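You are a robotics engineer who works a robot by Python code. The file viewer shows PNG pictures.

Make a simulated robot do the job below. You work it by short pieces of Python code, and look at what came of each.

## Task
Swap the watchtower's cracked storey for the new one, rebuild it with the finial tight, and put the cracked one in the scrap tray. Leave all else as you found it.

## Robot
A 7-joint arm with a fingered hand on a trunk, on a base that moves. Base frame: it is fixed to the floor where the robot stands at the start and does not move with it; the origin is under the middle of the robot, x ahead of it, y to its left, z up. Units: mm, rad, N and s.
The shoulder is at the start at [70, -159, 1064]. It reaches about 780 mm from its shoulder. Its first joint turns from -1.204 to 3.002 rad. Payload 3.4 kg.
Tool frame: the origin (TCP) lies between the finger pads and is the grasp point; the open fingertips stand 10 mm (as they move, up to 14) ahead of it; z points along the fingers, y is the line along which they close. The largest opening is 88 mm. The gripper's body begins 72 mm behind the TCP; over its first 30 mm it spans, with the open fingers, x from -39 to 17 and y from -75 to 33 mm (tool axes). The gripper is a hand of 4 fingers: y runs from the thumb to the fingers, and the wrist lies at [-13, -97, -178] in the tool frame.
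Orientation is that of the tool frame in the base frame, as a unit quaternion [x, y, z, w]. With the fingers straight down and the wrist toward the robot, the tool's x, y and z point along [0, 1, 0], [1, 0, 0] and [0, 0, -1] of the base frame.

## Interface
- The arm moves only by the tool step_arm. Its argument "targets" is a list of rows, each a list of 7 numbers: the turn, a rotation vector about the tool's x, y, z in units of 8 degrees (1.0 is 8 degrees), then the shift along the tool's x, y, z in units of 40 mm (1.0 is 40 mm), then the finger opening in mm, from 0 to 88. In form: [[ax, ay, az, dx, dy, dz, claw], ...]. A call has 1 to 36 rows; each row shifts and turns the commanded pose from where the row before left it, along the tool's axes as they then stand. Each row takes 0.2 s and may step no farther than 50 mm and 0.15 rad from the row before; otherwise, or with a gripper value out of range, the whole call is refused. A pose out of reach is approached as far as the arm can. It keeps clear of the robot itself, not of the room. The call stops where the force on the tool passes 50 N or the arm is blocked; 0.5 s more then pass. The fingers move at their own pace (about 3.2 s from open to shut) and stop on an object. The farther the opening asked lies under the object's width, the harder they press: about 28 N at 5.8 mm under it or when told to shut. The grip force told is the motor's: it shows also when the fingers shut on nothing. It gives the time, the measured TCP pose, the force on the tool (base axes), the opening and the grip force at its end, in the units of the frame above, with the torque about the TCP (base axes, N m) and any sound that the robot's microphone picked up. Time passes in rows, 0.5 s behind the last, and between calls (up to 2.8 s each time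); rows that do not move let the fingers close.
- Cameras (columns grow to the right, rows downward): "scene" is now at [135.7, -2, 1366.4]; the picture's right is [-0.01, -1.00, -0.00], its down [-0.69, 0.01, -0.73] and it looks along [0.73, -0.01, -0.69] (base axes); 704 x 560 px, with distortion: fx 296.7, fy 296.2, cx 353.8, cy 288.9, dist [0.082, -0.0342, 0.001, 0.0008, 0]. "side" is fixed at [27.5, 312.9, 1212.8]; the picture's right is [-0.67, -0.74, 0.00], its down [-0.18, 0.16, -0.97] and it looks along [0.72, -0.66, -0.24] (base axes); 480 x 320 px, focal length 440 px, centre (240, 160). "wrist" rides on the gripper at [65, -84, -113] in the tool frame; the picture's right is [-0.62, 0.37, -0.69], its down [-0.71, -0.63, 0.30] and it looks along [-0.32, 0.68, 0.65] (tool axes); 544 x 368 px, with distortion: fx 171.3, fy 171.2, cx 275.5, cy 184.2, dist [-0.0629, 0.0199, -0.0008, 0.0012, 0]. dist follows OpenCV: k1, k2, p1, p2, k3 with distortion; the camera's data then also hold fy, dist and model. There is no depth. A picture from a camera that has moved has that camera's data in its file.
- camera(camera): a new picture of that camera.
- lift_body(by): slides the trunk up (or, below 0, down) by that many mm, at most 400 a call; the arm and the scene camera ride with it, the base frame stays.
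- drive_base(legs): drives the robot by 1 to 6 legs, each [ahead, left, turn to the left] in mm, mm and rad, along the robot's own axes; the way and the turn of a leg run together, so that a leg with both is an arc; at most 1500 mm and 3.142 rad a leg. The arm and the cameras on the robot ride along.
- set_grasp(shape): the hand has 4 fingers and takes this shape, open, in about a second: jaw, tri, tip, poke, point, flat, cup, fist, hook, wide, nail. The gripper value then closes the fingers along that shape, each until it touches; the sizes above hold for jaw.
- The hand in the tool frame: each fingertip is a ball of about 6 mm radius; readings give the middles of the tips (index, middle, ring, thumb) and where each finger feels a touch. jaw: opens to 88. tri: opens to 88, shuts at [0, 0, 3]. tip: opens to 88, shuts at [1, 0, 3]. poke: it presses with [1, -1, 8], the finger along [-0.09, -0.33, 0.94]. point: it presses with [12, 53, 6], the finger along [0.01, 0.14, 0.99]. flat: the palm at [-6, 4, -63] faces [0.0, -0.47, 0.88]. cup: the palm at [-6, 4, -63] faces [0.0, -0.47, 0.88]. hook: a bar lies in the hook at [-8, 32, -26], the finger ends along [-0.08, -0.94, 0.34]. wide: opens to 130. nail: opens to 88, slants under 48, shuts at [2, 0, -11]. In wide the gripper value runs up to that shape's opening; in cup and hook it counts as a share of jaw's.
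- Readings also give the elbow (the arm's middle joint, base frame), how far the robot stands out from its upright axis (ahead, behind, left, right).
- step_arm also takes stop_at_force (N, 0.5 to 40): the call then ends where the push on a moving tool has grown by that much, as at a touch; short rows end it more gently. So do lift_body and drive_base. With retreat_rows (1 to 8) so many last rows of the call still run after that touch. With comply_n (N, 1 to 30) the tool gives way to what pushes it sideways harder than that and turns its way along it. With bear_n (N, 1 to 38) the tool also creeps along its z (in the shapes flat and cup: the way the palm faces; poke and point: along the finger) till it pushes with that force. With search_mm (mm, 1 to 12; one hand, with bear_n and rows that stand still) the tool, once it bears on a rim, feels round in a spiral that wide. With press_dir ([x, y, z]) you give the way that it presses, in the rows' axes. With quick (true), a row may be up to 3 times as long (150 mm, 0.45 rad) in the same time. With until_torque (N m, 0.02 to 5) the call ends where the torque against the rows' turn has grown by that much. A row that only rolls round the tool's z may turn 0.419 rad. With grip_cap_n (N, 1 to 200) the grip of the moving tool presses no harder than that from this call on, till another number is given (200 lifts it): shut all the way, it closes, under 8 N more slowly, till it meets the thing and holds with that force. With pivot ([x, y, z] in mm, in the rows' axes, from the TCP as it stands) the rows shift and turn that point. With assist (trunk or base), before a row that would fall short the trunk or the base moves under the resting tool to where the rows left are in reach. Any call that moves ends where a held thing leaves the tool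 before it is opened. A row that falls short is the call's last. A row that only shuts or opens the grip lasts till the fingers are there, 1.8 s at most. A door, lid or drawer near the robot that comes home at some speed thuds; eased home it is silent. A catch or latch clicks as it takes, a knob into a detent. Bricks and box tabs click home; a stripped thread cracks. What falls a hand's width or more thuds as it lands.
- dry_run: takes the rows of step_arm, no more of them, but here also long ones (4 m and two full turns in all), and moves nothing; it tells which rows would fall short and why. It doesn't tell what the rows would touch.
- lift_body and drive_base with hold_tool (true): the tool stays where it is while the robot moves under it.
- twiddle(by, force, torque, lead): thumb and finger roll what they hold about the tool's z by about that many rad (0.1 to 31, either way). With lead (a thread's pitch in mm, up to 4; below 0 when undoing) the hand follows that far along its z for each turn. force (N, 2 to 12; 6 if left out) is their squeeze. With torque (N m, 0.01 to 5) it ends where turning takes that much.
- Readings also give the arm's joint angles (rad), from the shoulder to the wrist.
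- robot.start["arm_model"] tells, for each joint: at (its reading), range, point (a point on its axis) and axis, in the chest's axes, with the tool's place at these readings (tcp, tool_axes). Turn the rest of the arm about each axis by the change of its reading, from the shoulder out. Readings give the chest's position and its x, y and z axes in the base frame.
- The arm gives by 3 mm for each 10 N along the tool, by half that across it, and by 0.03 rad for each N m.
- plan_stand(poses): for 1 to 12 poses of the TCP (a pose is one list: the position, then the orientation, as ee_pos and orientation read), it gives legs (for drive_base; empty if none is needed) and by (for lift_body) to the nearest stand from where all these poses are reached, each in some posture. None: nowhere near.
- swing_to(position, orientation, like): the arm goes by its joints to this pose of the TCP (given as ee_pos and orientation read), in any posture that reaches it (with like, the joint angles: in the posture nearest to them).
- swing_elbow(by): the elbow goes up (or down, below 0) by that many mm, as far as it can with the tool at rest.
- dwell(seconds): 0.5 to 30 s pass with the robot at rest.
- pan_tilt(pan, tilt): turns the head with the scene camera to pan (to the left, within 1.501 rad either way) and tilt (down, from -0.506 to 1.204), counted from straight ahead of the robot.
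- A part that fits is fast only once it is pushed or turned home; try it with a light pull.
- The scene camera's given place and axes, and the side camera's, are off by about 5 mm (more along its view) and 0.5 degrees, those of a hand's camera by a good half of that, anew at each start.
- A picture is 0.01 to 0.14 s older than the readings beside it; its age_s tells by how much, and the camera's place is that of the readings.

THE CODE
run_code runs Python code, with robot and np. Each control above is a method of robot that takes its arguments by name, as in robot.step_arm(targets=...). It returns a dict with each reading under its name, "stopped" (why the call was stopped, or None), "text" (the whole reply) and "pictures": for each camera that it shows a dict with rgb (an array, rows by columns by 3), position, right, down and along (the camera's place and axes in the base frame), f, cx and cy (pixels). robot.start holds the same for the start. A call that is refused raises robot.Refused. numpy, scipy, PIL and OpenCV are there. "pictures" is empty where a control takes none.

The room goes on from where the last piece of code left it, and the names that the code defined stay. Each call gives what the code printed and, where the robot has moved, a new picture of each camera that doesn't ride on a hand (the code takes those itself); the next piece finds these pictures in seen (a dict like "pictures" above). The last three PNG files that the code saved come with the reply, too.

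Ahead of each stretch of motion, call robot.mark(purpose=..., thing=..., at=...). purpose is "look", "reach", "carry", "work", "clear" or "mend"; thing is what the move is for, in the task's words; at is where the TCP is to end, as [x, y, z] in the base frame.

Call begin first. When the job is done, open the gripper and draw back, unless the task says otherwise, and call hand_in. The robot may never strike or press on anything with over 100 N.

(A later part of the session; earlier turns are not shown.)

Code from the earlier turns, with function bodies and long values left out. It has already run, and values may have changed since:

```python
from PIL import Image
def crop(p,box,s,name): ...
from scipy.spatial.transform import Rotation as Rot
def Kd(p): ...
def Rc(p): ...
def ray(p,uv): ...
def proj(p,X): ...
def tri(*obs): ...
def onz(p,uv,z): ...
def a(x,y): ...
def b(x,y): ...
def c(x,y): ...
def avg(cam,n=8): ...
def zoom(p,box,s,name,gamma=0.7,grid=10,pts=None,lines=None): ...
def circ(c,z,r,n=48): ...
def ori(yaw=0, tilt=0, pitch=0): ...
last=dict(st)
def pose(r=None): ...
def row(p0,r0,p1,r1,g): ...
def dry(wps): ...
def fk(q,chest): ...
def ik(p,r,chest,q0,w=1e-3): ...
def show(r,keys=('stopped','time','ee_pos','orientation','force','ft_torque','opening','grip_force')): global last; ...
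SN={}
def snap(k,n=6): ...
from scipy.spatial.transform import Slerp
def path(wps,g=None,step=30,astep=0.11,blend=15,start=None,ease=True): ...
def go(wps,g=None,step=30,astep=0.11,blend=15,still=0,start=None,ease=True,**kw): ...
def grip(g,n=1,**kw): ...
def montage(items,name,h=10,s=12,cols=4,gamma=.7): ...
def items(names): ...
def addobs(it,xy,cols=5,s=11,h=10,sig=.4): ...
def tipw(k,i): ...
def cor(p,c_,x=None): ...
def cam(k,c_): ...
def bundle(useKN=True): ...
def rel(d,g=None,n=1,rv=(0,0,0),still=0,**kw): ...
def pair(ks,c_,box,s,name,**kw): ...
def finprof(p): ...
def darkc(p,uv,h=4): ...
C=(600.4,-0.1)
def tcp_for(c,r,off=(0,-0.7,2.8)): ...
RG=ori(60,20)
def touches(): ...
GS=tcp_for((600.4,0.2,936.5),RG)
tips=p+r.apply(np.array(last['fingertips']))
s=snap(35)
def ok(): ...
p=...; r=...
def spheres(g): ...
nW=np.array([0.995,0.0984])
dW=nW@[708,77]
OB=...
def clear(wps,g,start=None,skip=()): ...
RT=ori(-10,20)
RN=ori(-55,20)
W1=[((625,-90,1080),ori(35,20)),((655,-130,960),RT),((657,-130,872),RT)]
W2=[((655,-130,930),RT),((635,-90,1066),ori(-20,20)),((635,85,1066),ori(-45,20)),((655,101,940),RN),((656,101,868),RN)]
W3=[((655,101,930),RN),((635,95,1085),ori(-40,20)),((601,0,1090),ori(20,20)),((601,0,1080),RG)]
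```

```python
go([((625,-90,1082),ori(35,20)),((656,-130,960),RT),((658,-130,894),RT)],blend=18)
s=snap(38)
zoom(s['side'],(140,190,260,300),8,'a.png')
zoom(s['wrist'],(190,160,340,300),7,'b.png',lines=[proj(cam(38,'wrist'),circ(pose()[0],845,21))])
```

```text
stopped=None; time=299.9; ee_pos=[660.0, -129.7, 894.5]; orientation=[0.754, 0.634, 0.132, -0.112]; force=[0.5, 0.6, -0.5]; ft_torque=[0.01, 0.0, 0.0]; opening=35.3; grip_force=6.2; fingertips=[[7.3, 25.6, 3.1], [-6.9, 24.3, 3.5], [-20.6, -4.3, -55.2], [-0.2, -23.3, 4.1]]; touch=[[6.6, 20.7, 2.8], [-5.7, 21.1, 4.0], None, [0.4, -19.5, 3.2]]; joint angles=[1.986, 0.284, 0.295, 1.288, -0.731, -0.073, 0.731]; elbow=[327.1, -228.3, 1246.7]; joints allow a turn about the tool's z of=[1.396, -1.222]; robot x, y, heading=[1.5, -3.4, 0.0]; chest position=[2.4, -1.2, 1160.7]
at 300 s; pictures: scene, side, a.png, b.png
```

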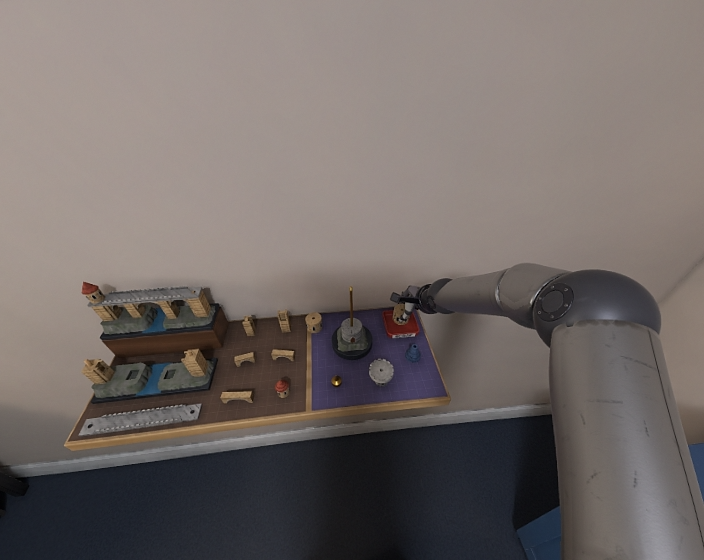

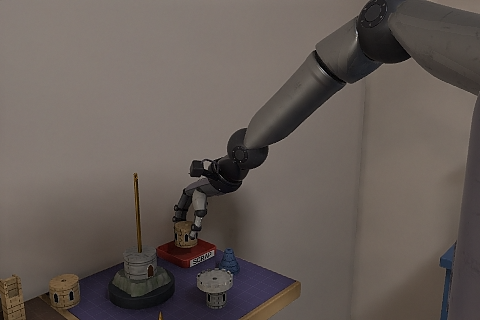

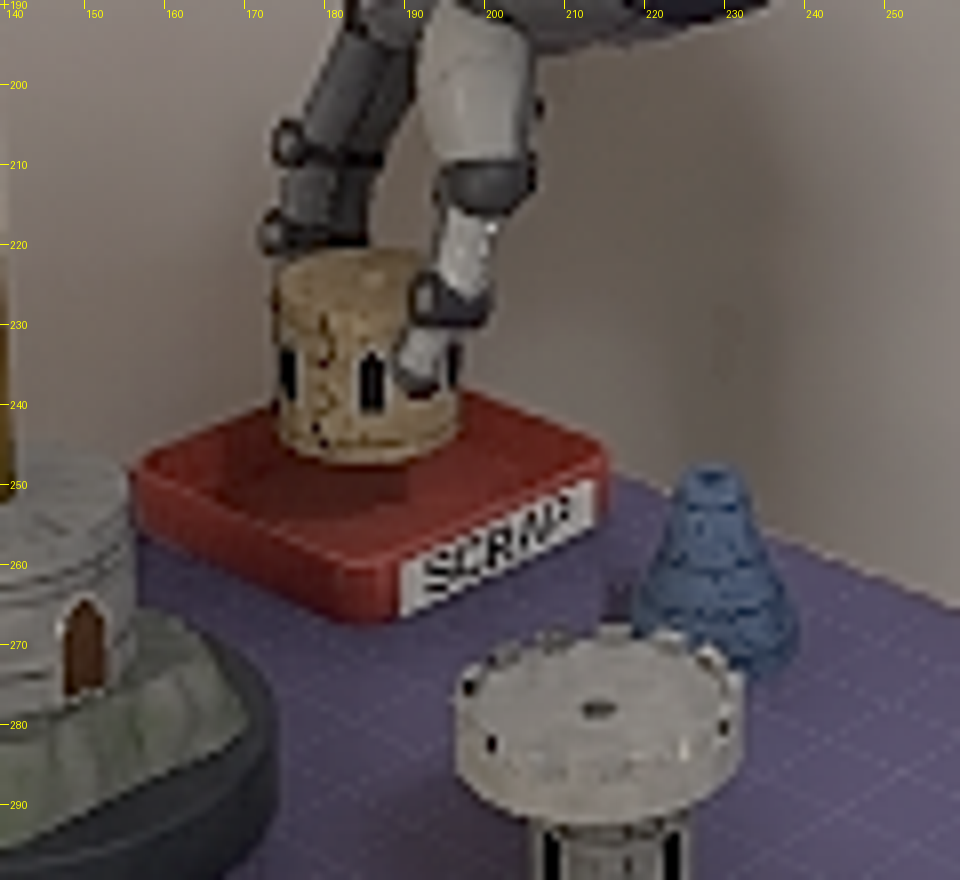

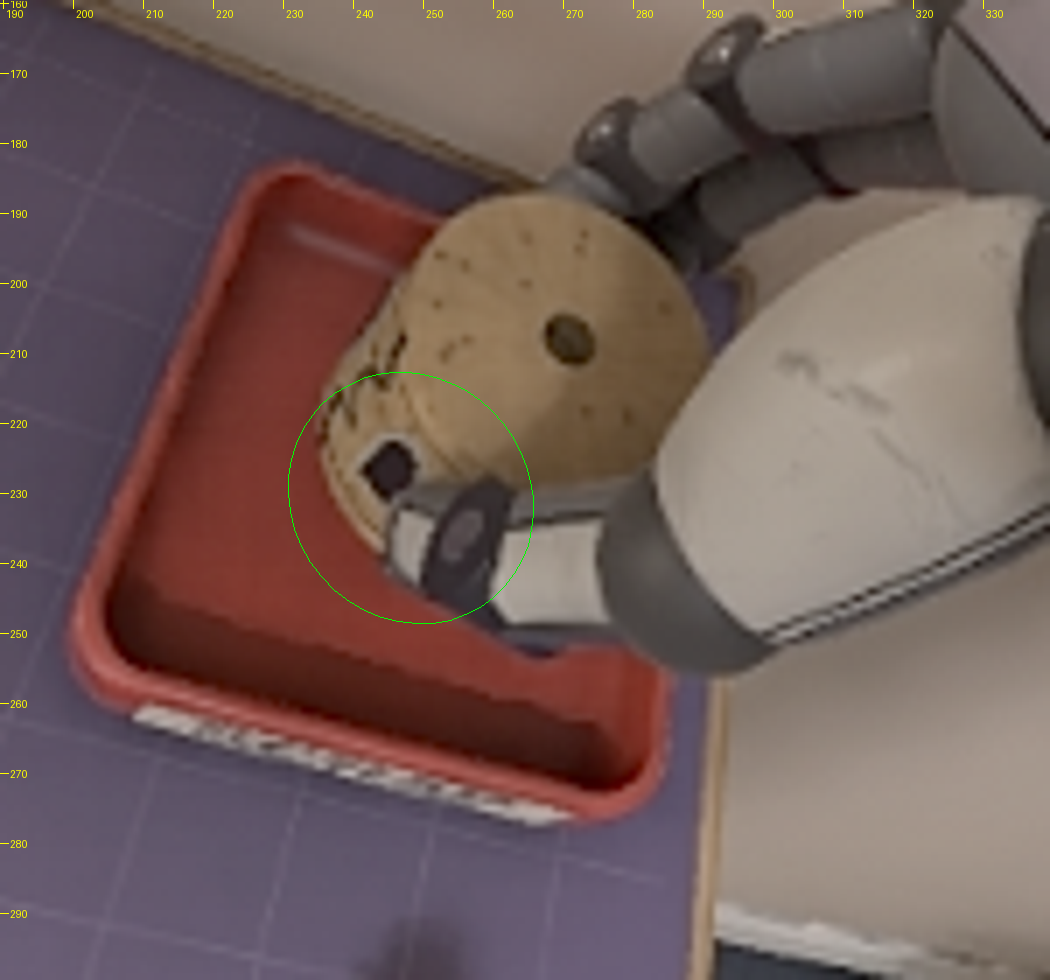

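```python
rel((-1,0,-30),n=10,stop_at_force=2)
assert last['stopped'] and last['ee_pos'][2]<876
robot.mark(purpose='clear',thing='cracked storey',at=[656,-130,930])
grip(53)
print(dry(W2+W3)['text'])
s=snap(39)
zoom(s['wrist'],(190,160,340,300),6,'b.png')
```

```text
stopped=stopped in row 10: the force on the tool changed by as much as was asked; the commanded pose now lies on the row's line, as far along as the tool got; time=302.4; ee_pos=[657.6, -131.4, 872.9]; orientation=[0.753, 0.634, 0.133, -0.112]; force=[0.3, 0.6, 0.9]; ft_torque=[0.0, -0.01, 0.0]; opening=36.3; grip_force=6.0; fingertips=[[7.3, 25.6, 3.1], [-7.4, 23.4, 2.6], [-20.6, -4.3, -55.2], [0.3, -23.4, 1.9]]; touch=[[6.0, 21.3, 2.3], [-6.2, 20.0, 4.5], None, [1.4, -19.8, 3.0]]; joint angles=[1.927, 0.276, 0.291, 1.255, -0.726, -0.042, 0.723]; elbow=[334.8, -227.7, 1229.8]; joints allow a turn about the tool's z of=[1.396, -1.222]; robot x, y, heading=[1.5, -3.4, 0.0]; chest position=[2.0, -1.1, 1160.7]; stopped in row 10=the force on the tool changed by as much as was asked; the commanded pose now lies on the row's line, as far along as the tool got
stopped=None; time=303.6; ee_pos=[657.7, -131.4, 872.6]; orientation=[0.753, 0.634, 0.132, -0.113]; force=[0.4, -1.9, -0.7]; mean force=[-0.13, 0.04, 0.25]; ft_torque=[-0.01, -0.04, 0.03]; opening=52.9; grip_force=0.1; fingertips=[[7.7, 32.2, 3.3], [-6.7, 33.4, 2.8], [-20.7, -6.7, -47.4], [-0.7, -33.4, 3.1]]; joint angles=[1.925, 0.278, 0.293, 1.253, -0.726, -0.044, 0.723]; elbow=[334.8, -227.7, 1229.8]; joints allow a turn about the tool's z of=[1.396, -1.222]; robot x, y, heading=[1.5, -3.4, 0.0]; chest position=[2.1, -1.2, 1160.7]
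every row is in reach
fingertips at the last pose, as now bent (base frame): [[610.0, 34.0, 1078.0], [622.0, 27.0, 1074.0], [629.0, -21.0, 1117.0], [584.0, -26.0, 1077.0]]
at 304 s; pictures: scene, side, b.png
```

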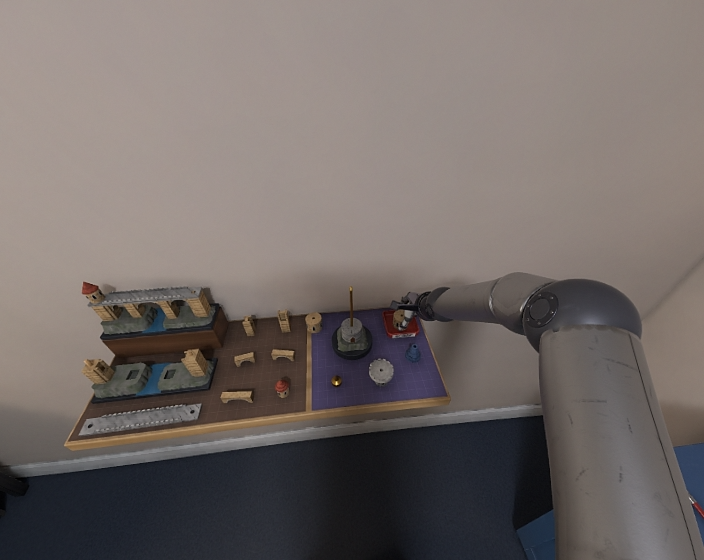

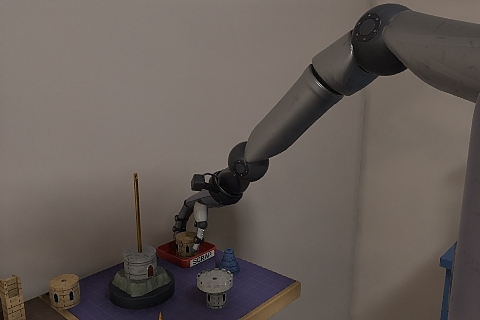

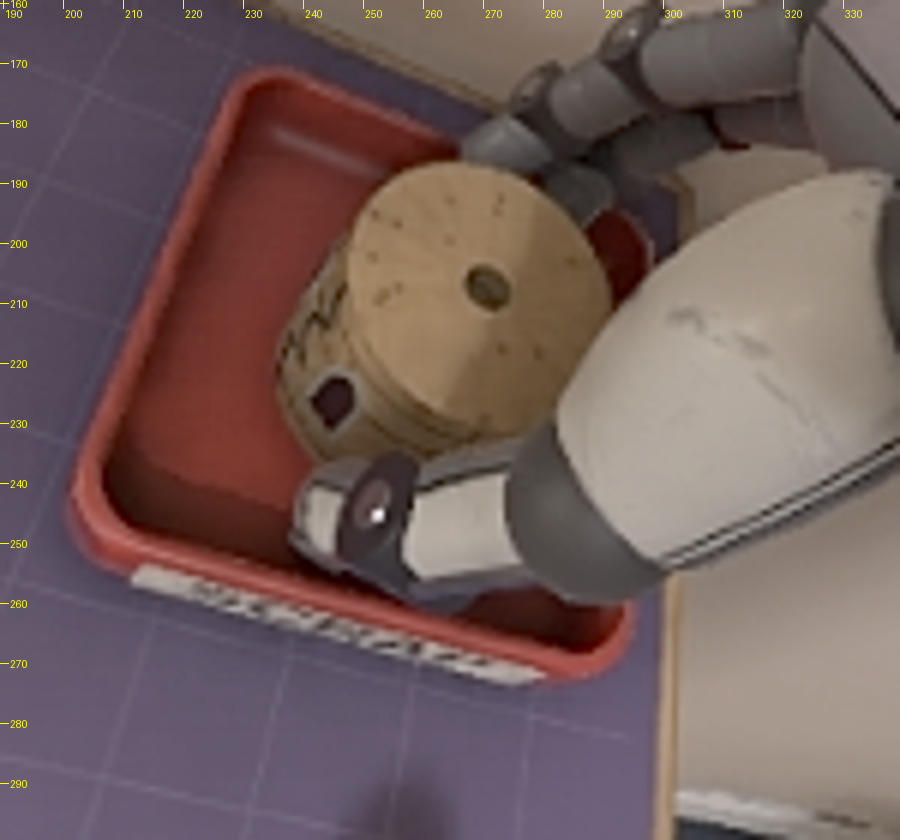

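```python
def drygo(wps,**kw):
    rows,g=path(wps,**kw);t=robot.dry_run(targets=[[float(x) for x in q] for q in rows])['text'];print(len(rows),t.split('\n')[0]);return t.startswith('every')
Wp=[((657,-131.4,925),RT),((635,-95,1072),ori(-20,20)),((635,90,1072),ori(-45,20)),((655,101,960),RN),((655.5,101,915),RN)]
print(clear(Wp,58))
if drygo(Wp,g=58,blend=14,step=28):
    robot.mark(purpose='reach',thing='new storey',at=[656,101,868])
    go(Wp,g=56,blend=14,step=28)
    s=snap(40)
    p,r=pose();tips=p+r.apply(np.array(last['fingertips']))
    zoom(s['side'],(0,160,180,320),6,'a.png',pts=proj(cam(40,'side'),tips))
    zoom(s['wrist'],(190,160,340,300),7,'b.png',lines=[proj(cam(40,'wrist'),circ((657,102),z,21)) for z in(842.3,878.4)])
```

```text
{'wall': (18.5, 0), 'rod': (20.2, 2), 'base': (49.5, 4), 'drum': (49.8, 4), 'pier': (19.0, 4), 'roof': (30.2, 0), 'gal': (98.6, 0), 'fin': (141.4, 4)}
22 every row is in reach
stopped=None; time=310.6; ee_pos=[657.9, 101.3, 914.5]; orientation=[0.939, 0.296, 0.165, -0.051]; force=[0.3, 0.4, -0.6]; ft_torque=[0.0, -0.02, 0.0]; opening=55.9; grip_force=0.1; fingertips=[[8.4, 33.5, 3.8], [-7.3, 34.7, 3.6], [-20.7, -6.7, -47.4], [0.5, -32.9, 2.4]]; joint angles=[1.599, -0.325, 0.944, 0.581, -1.775, -1.19, 2.155]; elbow=[327.6, -48.5, 1151.3]; joints allow a turn about the tool's z of=[0.0, -2.443]; robot x, y, heading=[1.5, -3.4, 0.0]; chest position=[0.7, 0.5, 1161.4]
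at 311 s; pictures: scene, side, a.png, b.png
```

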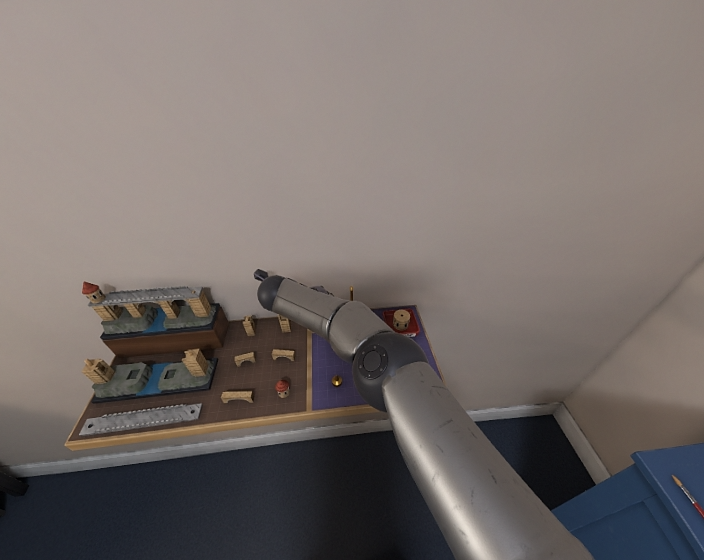

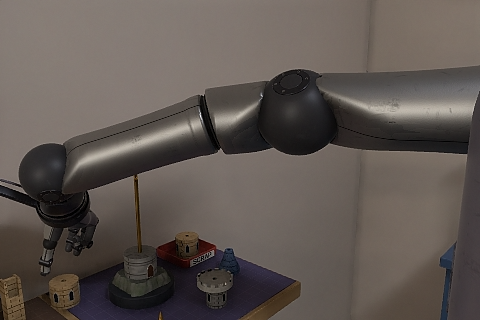

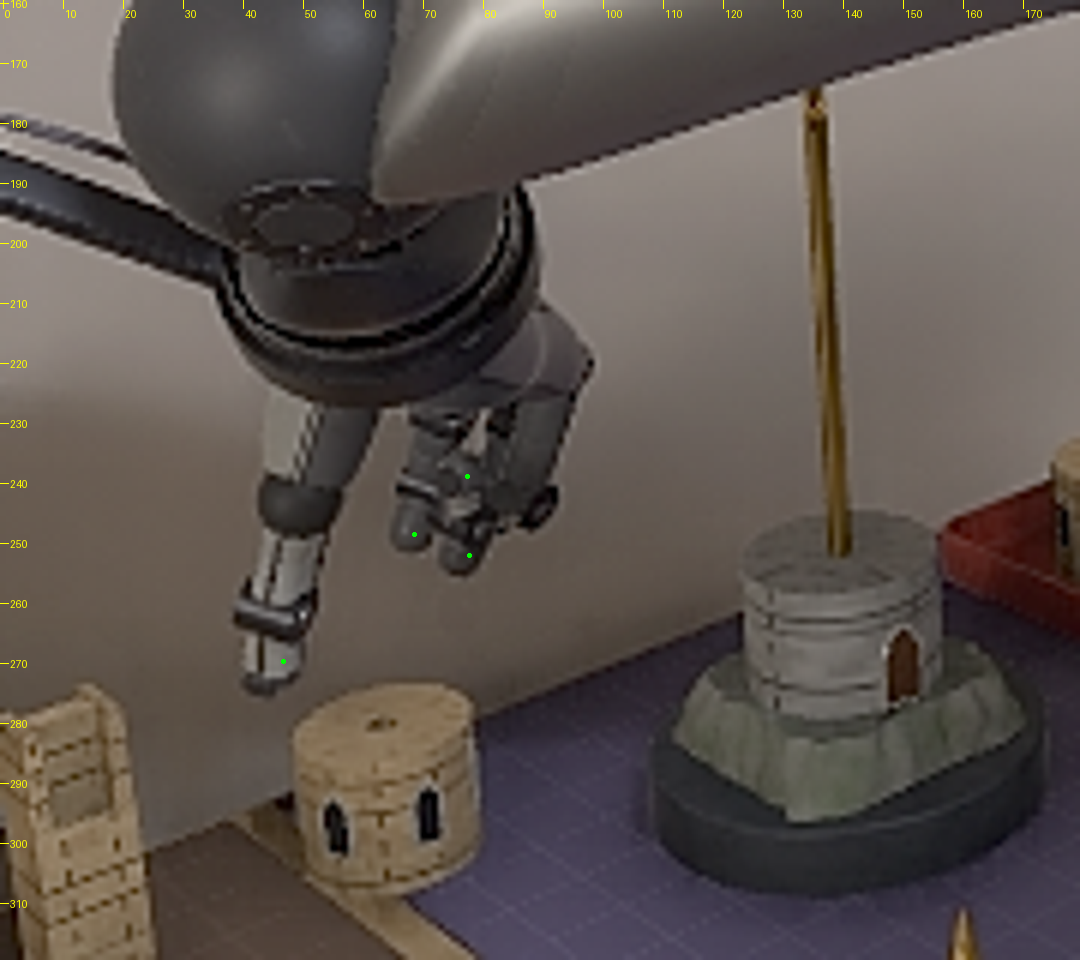

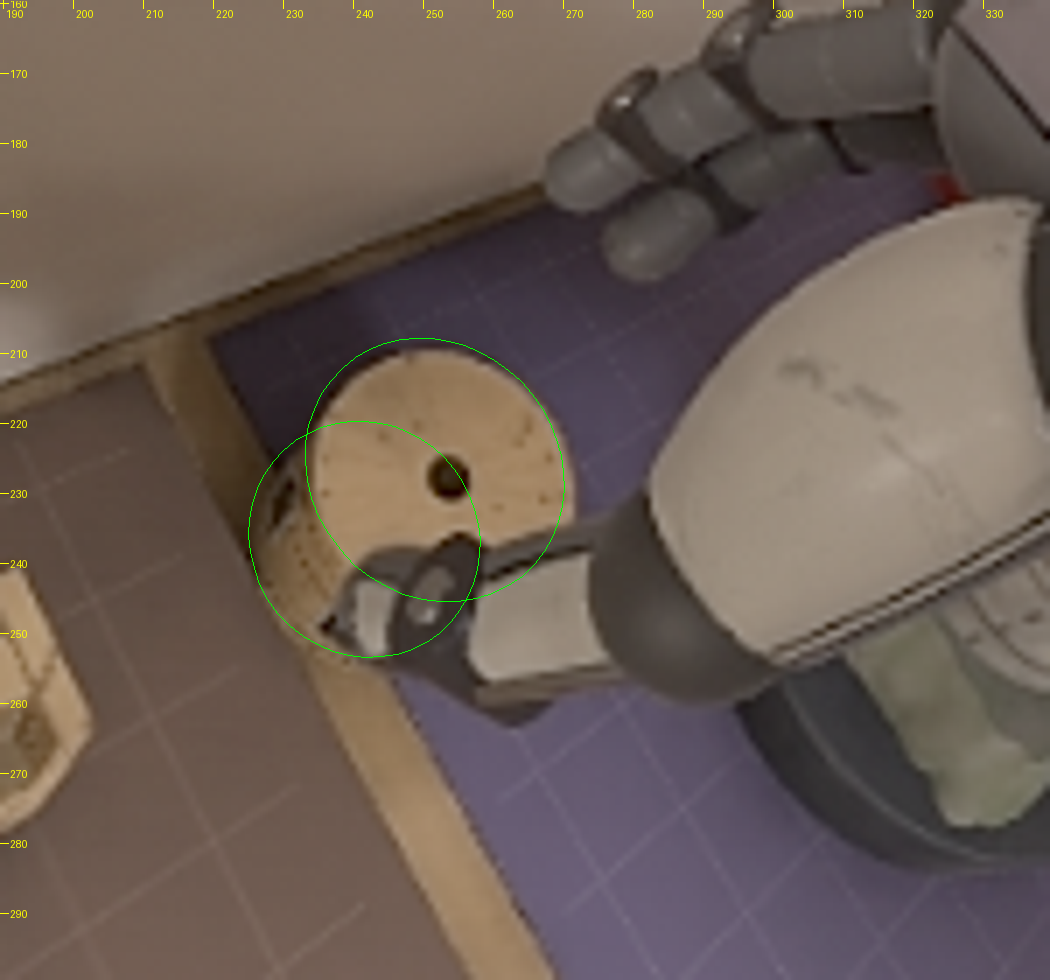

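```python
def holepx(k,uv,h=6): return np.array(darkc(SN[k]['wrist'],uv,h))
uvc=holepx(39,(270.7,207.4));p,r=pose(SN[39]['r'])
HT=r.inv().apply(onz(cam(39,'wrist'),uvc,p[2]+9.8)-p);print(uvc,HT,r.apply(HT))
NH=onz(cam(40,'wrist'),holepx(40,(253.6,227.7)),878.4);print(NH)
T=NH-RN.apply(HT);print(T)
Wp=[((T[0],T[1],895),RN),(T,RN)]
if drygo(Wp,step=10,blend=3):
    go(Wp,step=10,blend=3,stop_at_force=3)
    s=snap(41)
    p,r=pose();tips=p+r.apply(np.array(last['fingertips']))
    print(holepx(41,uvc))
    zoom(s['side'],(0,200,180,320),6,'a.png',pts=proj(cam(41,'side'),tips))
    pair((39,41),'wrist',(215,165,315,275),6,'b.png')
```

```text
[272.05 208.09] [ 2.8   1.22 -9.41] [ 1.12 -0.8   9.8 ]
[654.28 101.89 878.4 ]
[654.06 103.22 868.6 ]
7 every row is in reach
stopped=None; time=313.1; ee_pos=[653.2, 101.8, 867.2]; orientation=[0.939, 0.296, 0.165, -0.051]; force=[-0.3, 0.5, 0.0]; ft_torque=[0.0, -0.03, -0.01]; opening=55.9; grip_force=0.0; fingertips=[[8.4, 33.5, 3.8], [-7.3, 34.7, 3.6], [-20.7, -6.7, -47.4], [0.5, -32.9, 2.4]]; joint angles=[1.47, -0.38, 0.881, 0.454, -1.789, -1.127, 2.157]; elbow=[317.0, -33.1, 1118.6]; joints allow a turn about the tool's z of=[0.0, -2.443]; robot x, y, heading=[1.5, -3.4, 0.0]; chest position=[0.7, 0.6, 1161.4]
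[271.54 205.43]
at 313 s; pictures: scene, side, a.png, b.png
```

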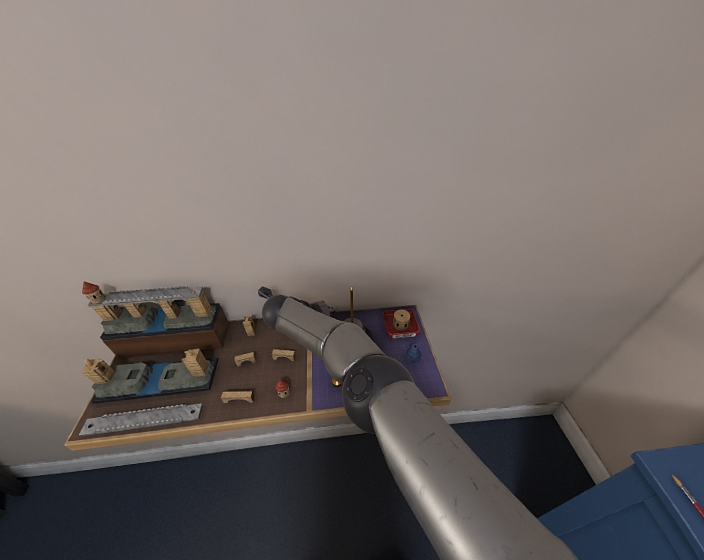

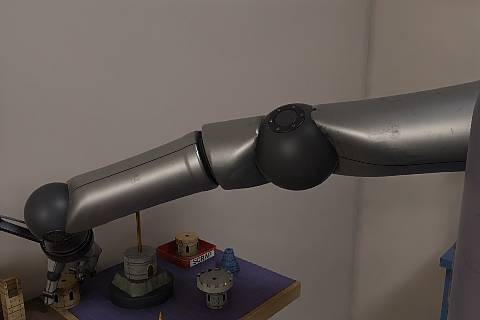

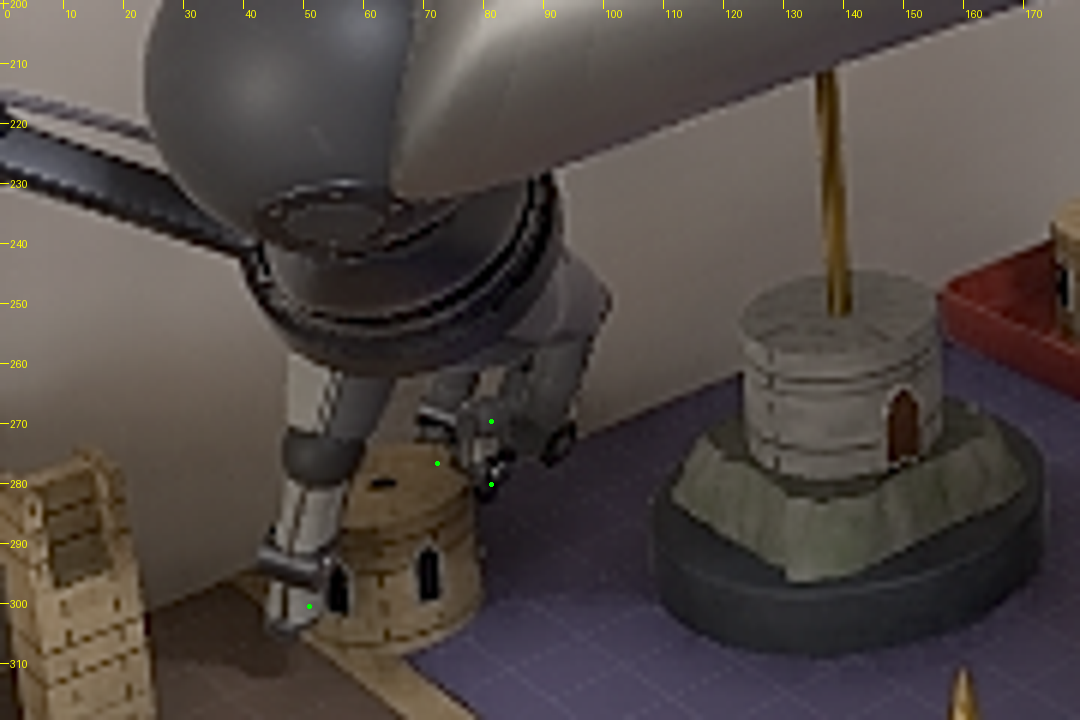

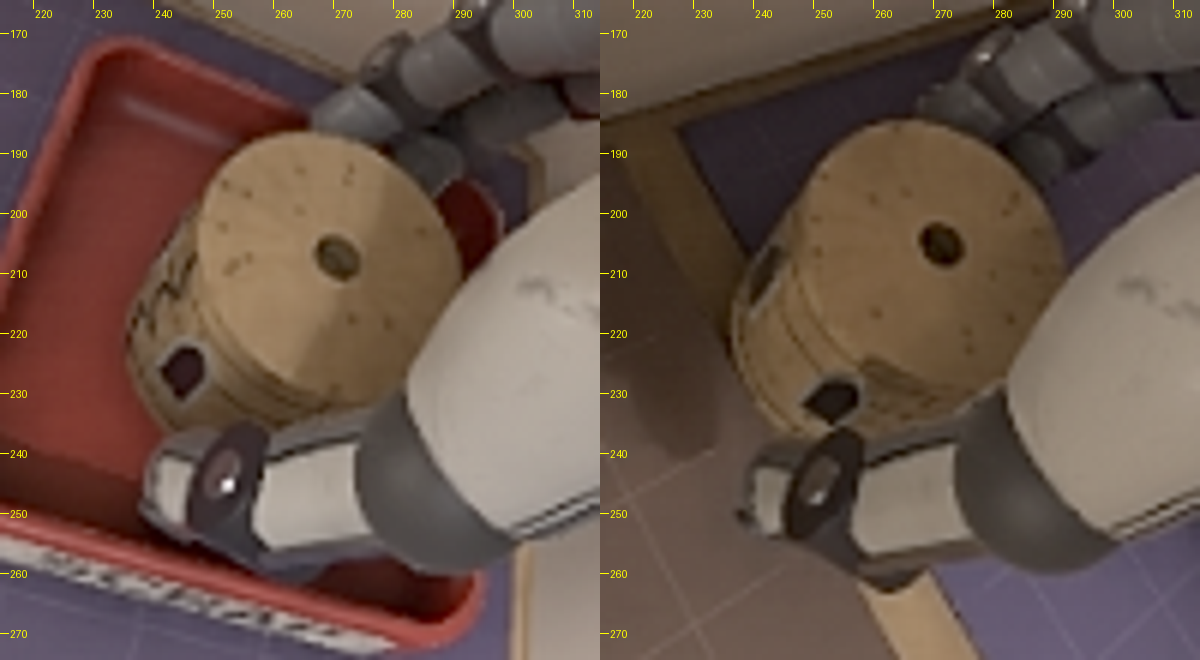

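```python
rel((0.8,0.4,1.0),g=28,n=1,still=8,grip_cap_n=7)
snap(42);print(touches())
assert ok()
Wp=[((653,102,930),RN),((635,95,1092),ori(-35,20)),((602,8,1092),ori(35,20)),((601.3,0.6,1078),RG)]
print(clear(Wp,42))
if drygo(Wp,blend=12,step=28):
    robot.mark(purpose='carry',thing='new storey',at=[601.3,0.6,939])
    go(Wp,blend=12,step=28)
    snap(43)
    pair((37,43),'side',(105,125,165,200),10,'a.png',grid=5)
    pair((37,43),'wrist',(200,170,310,280),6,'b.png')
```

```text
stopped=None; time=314.9; ee_pos=[653.7, 103.4, 868.4]; orientation=[0.939, 0.296, 0.165, -0.051]; force=[0.7, 0.3, 0.2]; mean force=[0.1, 0.08, 0.24]; ft_torque=[-0.02, -0.01, -0.01]; opening=34.8; grip_force=4.8; fingertips=[[7.7, 24.0, 3.1], [-6.7, 23.4, 4.0], [-21.3, -3.4, -53.1], [0.0, -26.1, 3.0]]; touch=[[6.1, 20.4, 3.0], [-6.6, 20.0, 3.5], None, [-0.8, -20.9, 2.7]]; joint angles=[1.47, -0.386, 0.881, 0.443, -1.785, -1.129, 2.152]; elbow=[318.8, -34.0, 1117.9]; joints allow a turn about the tool's z of=[0.0, -2.443]; robot x, y, heading=[1.5, -3.4, 0.0]; chest position=[0.7, 0.6, 1161.4]
[[670.93  90.56 867.69]
 [661.06  84.13 862.9 ]
 [641.86 120.62 865.55]]
{'wall': (24.9, 0), 'rod': (33.2, 3), 'base': (23.1, 0), 'drum': (28.2, 0), 'pier': (20.6, 0), 'roof': (188.2, 0), 'gal': (142.2, 0), 'fin': (113.2, 0)}
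25 every row is in reach
stopped=None; time=321.2; ee_pos=[601.3, 1.6, 1079.5]; orientation=[0.255, 0.951, 0.048, -0.167]; force=[-0.5, -0.9, -0.9]; ft_torque=[0.01, 0.04, -0.04]; opening=35.7; grip_force=7.5; fingertips=[[7.7, 23.8, 2.8], [-7.2, 24.1, 2.7], [-22.4, -2.6, -54.5], [0.0, -26.1, 3.0]]; touch=[[5.9, 19.9, 2.9], [-5.9, 20.4, 4.1], None, [-0.1, -20.3, 3.1]]; joint angles=[1.686, 0.33, 1.648, 0.792, -0.962, -1.333, -0.49]; elbow=[341.8, -221.6, 1196.7]; joints allow a turn about the tool's z of=[1.92, -0.175]; robot x, y, heading=[1.5, -3.4, 0.0]; chest position=[2.1, -0.7, 1163.2]
at 321 s; pictures: scene, side, a.png, b.png
```

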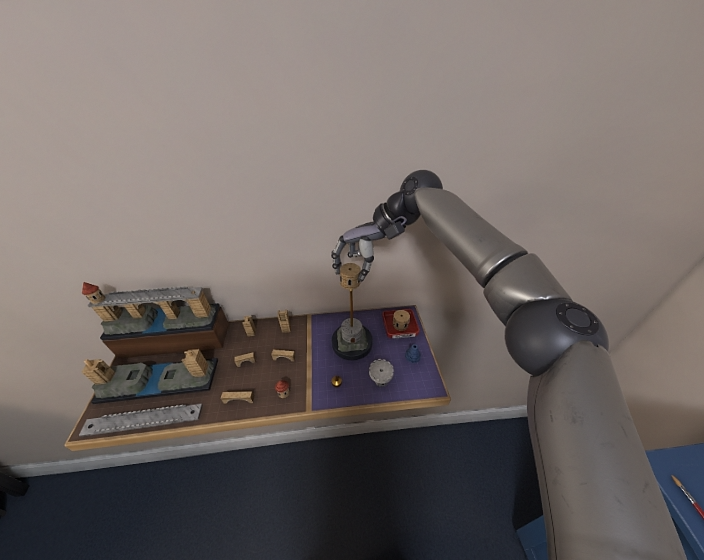

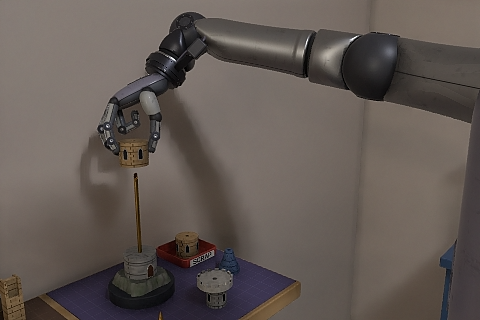

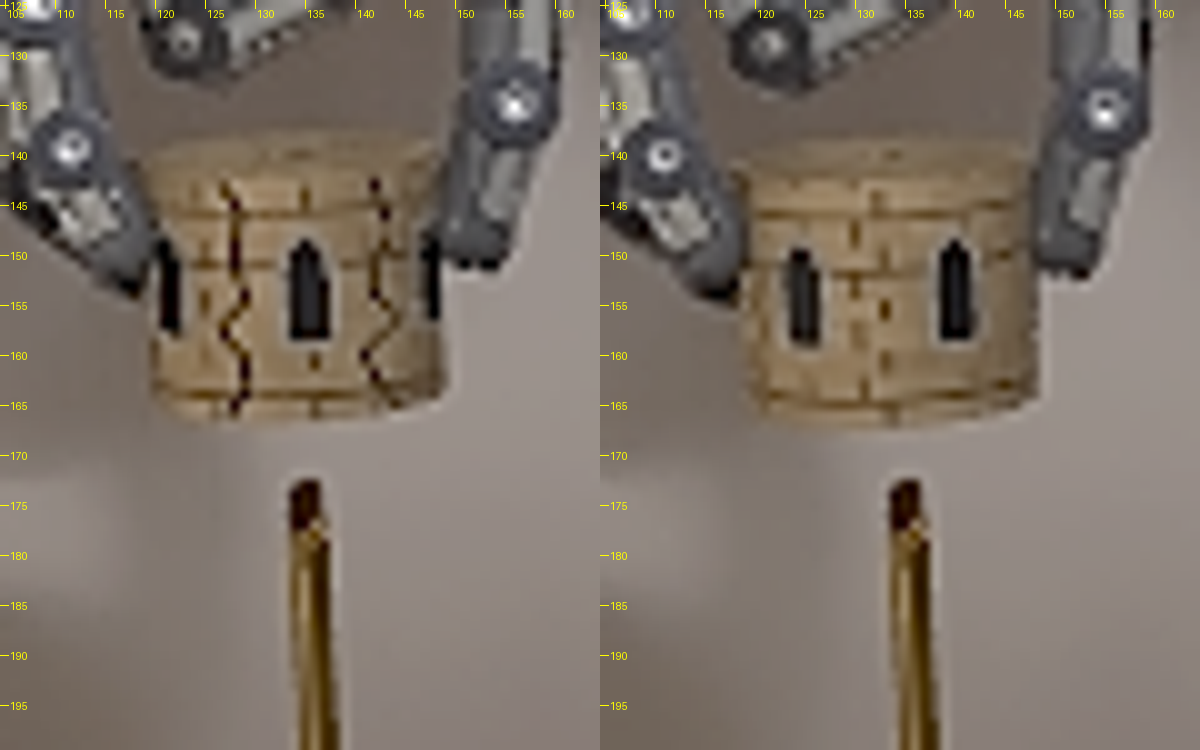

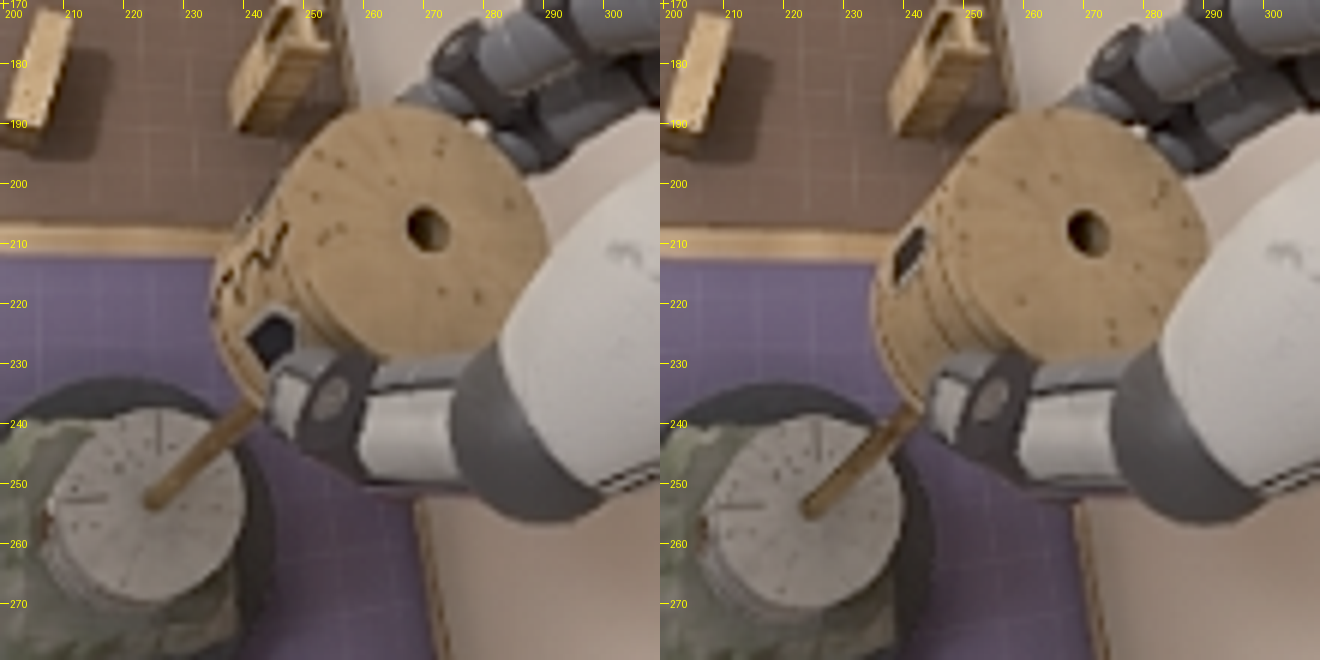

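```python
from scipy.ndimage import map_coordinates
def samp(p,uv): 
    return np.stack([map_coordinates(p['rgb'][...,c_].astype(float),[uv[:,1],uv[:,0]],order=3) for c_ in range(3)],1)
def latdir(p,c):
    d=np.array(c[:2])-p['position'][:2];D=np.linalg.norm(d);d/=D;return d,np.array([-d[1],d[0]]),D
def cylfit(p,c,r,z0,z1,w=3.0,n=25):
    d,l,D=latdir(p,c);zs=np.linspace(z0,z1,n);o=np.arange(-w,w+.01,.1);e=[]
    for sg in(-1,1):
        nrm=sg*l*np.sqrt(1-(r/D)**2)-d*r/D
        X=np.array([[*(np.array(c[:2])+nrm*(r+t)),z] for t in o for z in zs])
        I=samp(p,proj(p,X)).reshape(len(o),n,3).mean(1)
        g=np.linalg.norm(np.gradient(I,axis=0),axis=1);g=np.clip(g-.6*g.max(),0,None)
        e.append((o*g).sum()/g.sum())
    return (e[1]-e[0])/2,r+(e[0]+e[1])/2,l
def rodfit(p,c,z0,z1,w=5.5,n=40):
    d,l,D=latdir(p,c);zs=np.linspace(z0,z1,n);m=0
    for it in range(3):
        o=np.arange(-w,w+.01,.1)+m
        X=np.array([[*(np.array(c[:2])+l*t),z] for t in o for z in zs])
        I=samp(p,proj(p,X)).reshape(len(o),n,3).mean(1)[:,2]
        bg=np.linspace(I[:8].mean(),I[-8:].mean(),len(o));q=bg-I;q=np.clip(q/q.max()-.2,0,.4)
        m=(o*q).sum()/q.sum()
    return m
def rect(p,c,z0,z1,w=36,s=8):
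    d,l,D=latdir(p,c);o=np.arange(w,-w,-1/s);zs=np.arange(z1,z0,-1/s)
    O,Z=np.meshgrid(o,zs);X=np.c_[c[0]+l[0]*O.ravel(),c[1]+l[1]*O.ravel(),Z.ravel()]
    I=np.clip(samp(p,proj(p,X)),0,255).reshape(len(zs),len(o),3)
    return ((I/255)**.7*255).astype(np.uint8)
def rects(k,c,z0,z1,marks,name,cams=('side','scene','wrist'),w=32,s=7):
    ims=[]
    for c_ in cams:
        I=rect(cam(k,c_),c,z0,z1,w,s)
        for r,za,zb in marks:
            for sg in(-1,1): I[max(0,int((z1-zb)*s)):int((z1-za)*s):2,int(round((w+sg*r)*s))]=(0,255,0)
        ims.append(I)
    Image.fromarray(np.hstack(ims)).save(name)
for k,zt in((36,1003.1),(37,1080.1),(43,1079.5)):
    for c_ in('side','scene'):
        p=cam(k,c_);ro=rodfit(p,C,*((935,965) if k==36 else (985,1025)))
        e,rr,l=cylfit(p,C,21,zt-24,zt-12);print(k,c_,'rod',round(ro,2),'part',round(e,2),round(rr,2),'diff',round(e-ro,2),l)
    p=cam(k,'wrist');d,l,D=latdir(p,C)
    uv={36:(270.7,207.5),37:(270.6,207.5),43:(270.8,208.2)}[k]
    H=onz(p,uv,zt+9.8);print(k,'wrist rod',[round(rodfit(p,C,z,z+20),2) for z in((916,) if k==36 else(920,945,970))],'hole',(H[:2]-C)@l,l)
rects(43,C,960,1100,[(21,1053,1089),(2.5,960,1040),(0,1040,1100)],'a.png')
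```

```text
36 side rod 0.82 part 0.26 20.06 diff -0.57 [0.48 0.88]
36 scene rod 0.35 part -0.08 20.66 diff -0.43 [-0.  1.]
36 wrist rod [np.float64(-0.78)] hole -0.09509970621210029 [-0.71  0.7 ]
37 side rod 0.41 part -0.79 20.56 diff -1.2 [0.48 0.88]
37 scene rod 0.76 part -0.4 19.23 diff -1.16 [-0.  1.]
37 wrist rod [np.float64(-0.64), np.float64(-0.43), np.float64(-0.38)] hole 0.5295832603194679 [-0.71  0.71]
43 side rod 0.41 part -1.35 19.52 diff -1.76 [0.48 0.88]
43 scene rod 0.92 part 1.46 20.03 diff 0.54 [-0.  1.]
43 wrist rod [np.float64(-0.76), np.float64(-0.68), np.float64(-0.24)] hole 0.2235736254343335 [-0.71  0.71]
at 321 s; pictures: a.png
```

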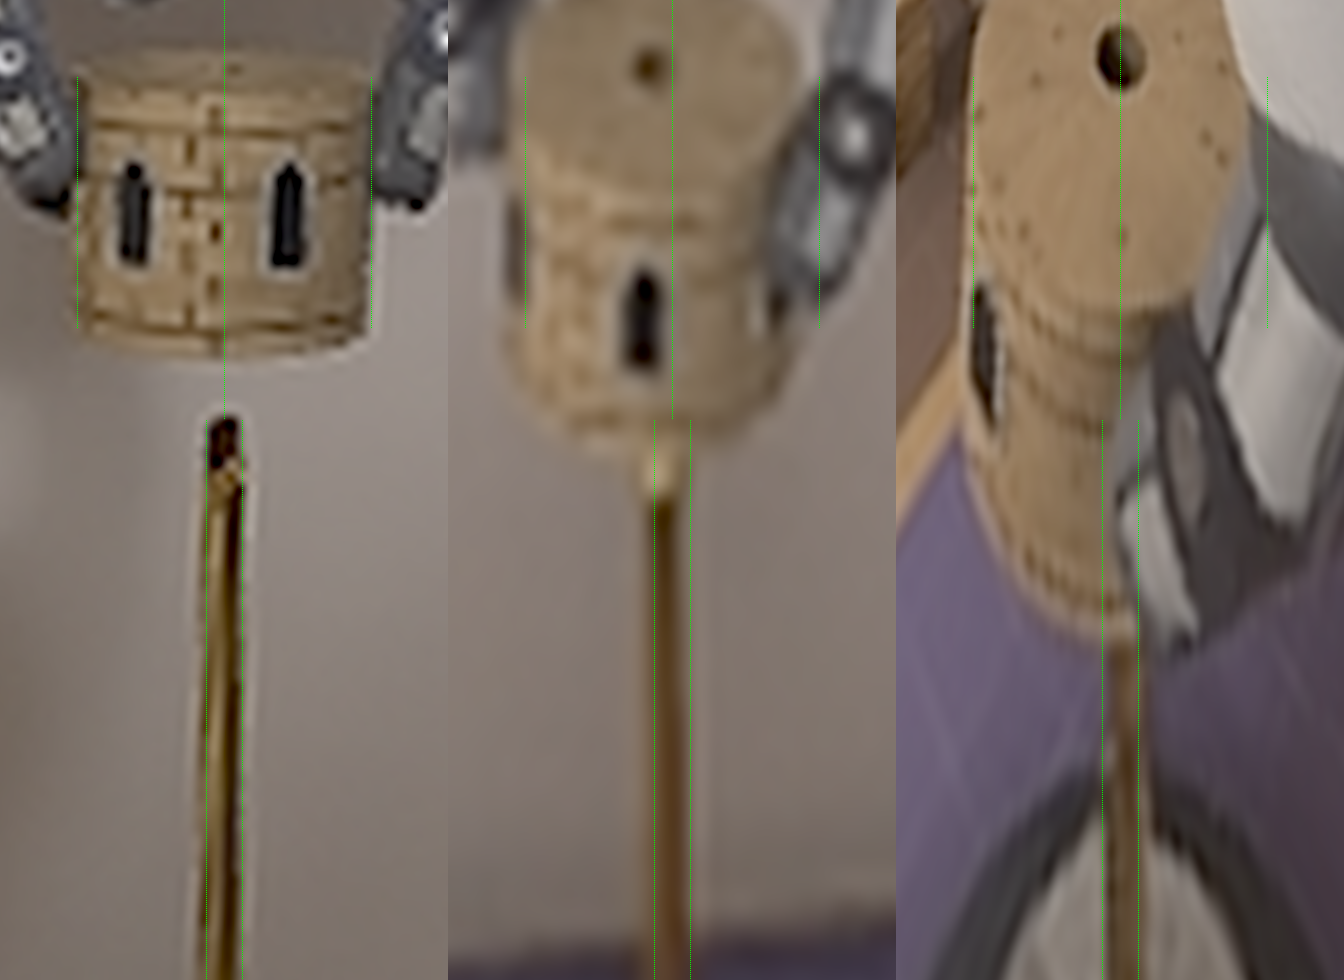

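```python
p,r=pose()
go([(p+(0,-0.7,-6),r),(p+(0,-0.7,-30),r)],step=3,blend=0,ease=False,stop_at_force=3)
snap(44)
z=last['ee_pos'][2]
rects(44,C,950,1090,[(21,z-26,z+10),(2.5,950,1040),(0,1040,1090)],'a.png')
```

```text
stopped=None; time=324.0; ee_pos=[601.1, -0.2, 1049.2]; orientation=[0.255, 0.952, 0.047, -0.164]; force=[0.1, 0.2, -0.5]; ft_torque=[0.04, -0.03, -0.02]; opening=35.1; grip_force=7.5; fingertips=[[8.3, 23.4, 3.8], [-7.2, 24.1, 2.7], [-21.9, -2.5, -56.4], [0.4, -25.6, 1.8]]; touch=[[6.0, 20.1, 3.0], [-5.8, 20.2, 4.4], None, [0.3, -21.2, 1.9]]; joint angles=[1.641, 0.358, 1.625, 0.84, -0.96, -1.276, -0.511]; elbow=[341.2, -228.3, 1180.2]; joints allow a turn about the tool's z of=[2.094, -0.175]; robot x, y, heading=[1.5, -3.4, 0.0]; chest position=[2.3, -0.8, 1163.2]
at 324 s; pictures: scene, side, a.png
```

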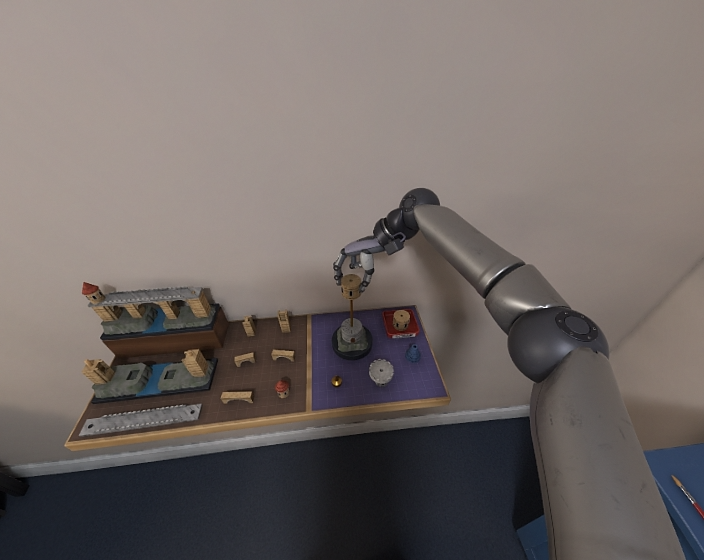

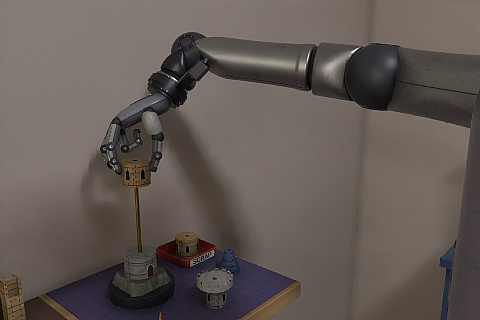

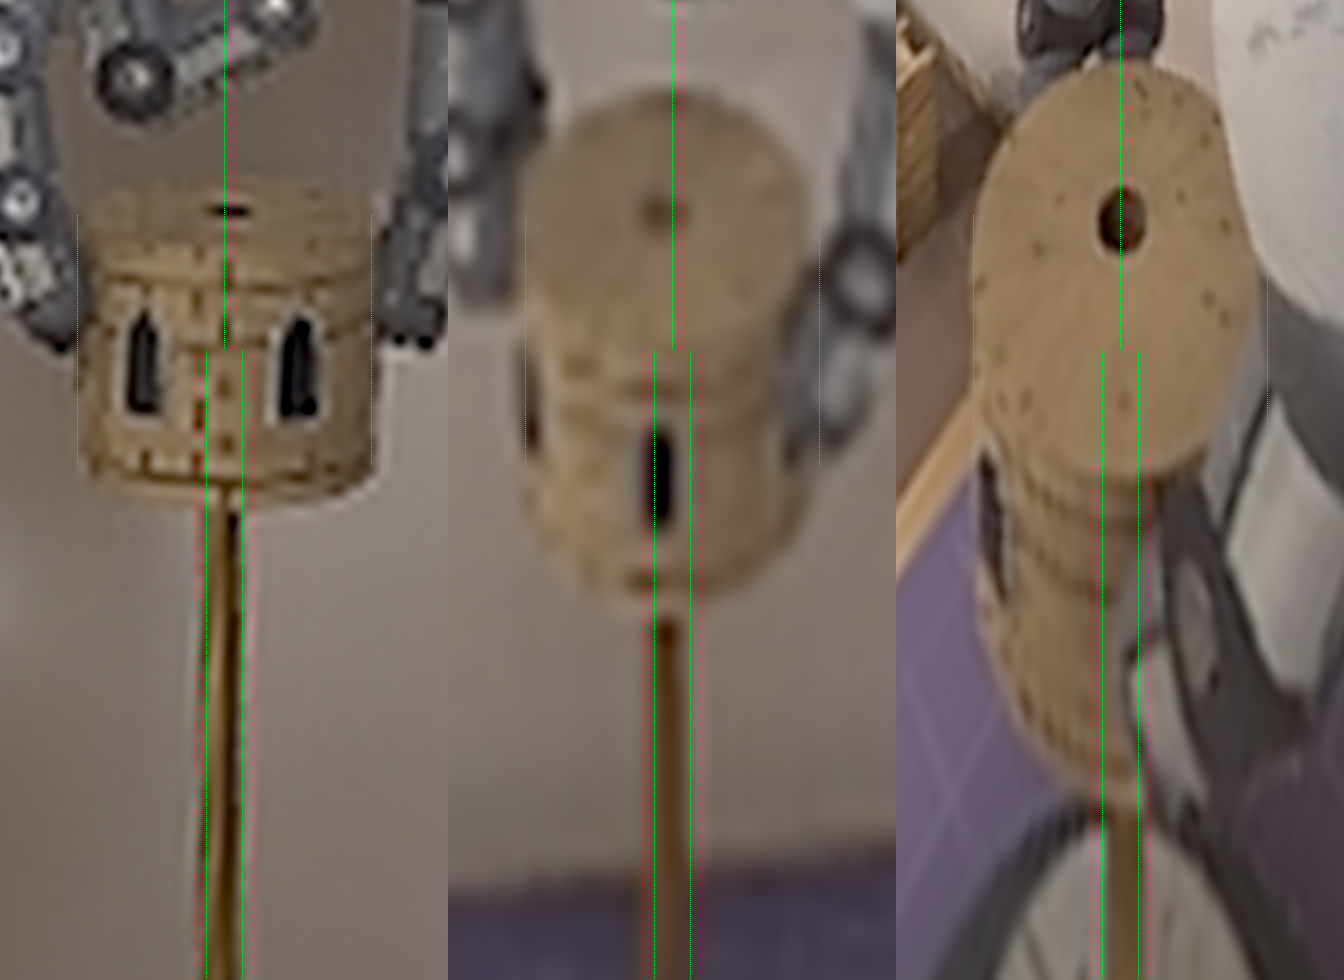

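```python
rel((0.2,0.7,-100),n=17,stop_at_force=4)
if ok(): rel((0,0,-16),n=7,stop_at_force=3)
snap(45)
pair((35,45),'side',(100,165,175,300),7,'a.png')
pair((35,45),'wrist',(200,170,310,280),6,'b.png')
```

```text
stopped=None; time=328.3; ee_pos=[601.1, 0.3, 949.0]; orientation=[0.254, 0.952, 0.048, -0.167]; force=[-0.2, 0.3, -1.2]; ft_torque=[-0.02, -0.04, -0.04]; opening=35.1; grip_force=7.1; fingertips=[[8.3, 23.4, 3.8], [-7.2, 24.1, 2.7], [-21.9, -2.5, -56.4], [0.4, -25.6, 1.8]]; touch=[[5.7, 20.6, 2.6], [-5.6, 18.9, 4.0], None, [-0.4, -20.8, 1.9]]; joint angles=[1.461, 0.346, 1.607, 0.82, -0.99, -1.143, -0.628]; elbow=[341.6, -227.6, 1134.7]; joints allow a turn about the tool's z of=[2.094, -0.175]; robot x, y, heading=[1.5, -3.4, 0.0]; chest position=[0.8, -1.6, 1164.4]
stopped=stopped in row 7: the force on the tool changed by as much as was asked; the commanded pose now lies on the row's line, as far along as the tool got; time=330.4; ee_pos=[599.4, 1.6, 937.8]; orientation=[0.255, 0.952, 0.048, -0.165]; force=[0.1, -0.9, 1.0]; ft_torque=[0.01, 0.0, 0.02]; opening=35.3; grip_force=6.7; fingertips=[[8.2, 23.3, 3.8], [-7.2, 24.1, 2.7], [-21.9, -2.5, -56.4], [0.4, -25.6, 1.8]]; touch=[[6.0, 20.5, 2.6], [-6.0, 20.6, 4.1], None, [1.0, -22.0, 1.6]]; joint angles=[1.443, 0.342, 1.599, 0.81, -0.983, -1.127, -0.648]; elbow=[342.2, -226.9, 1132.3]; joints allow a turn about the tool's z of=[2.094, -0.175]; robot x, y, heading=[1.5, -3.4, 0.0]; chest position=[0.6, -1.6, 1164.3]; stopped in row 7=the force on the tool changed by as much as was asked; the commanded pose now lies on the row's line, as far along as the tool got
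at 330 s; pictures: scene, side, a.png, b.png
```

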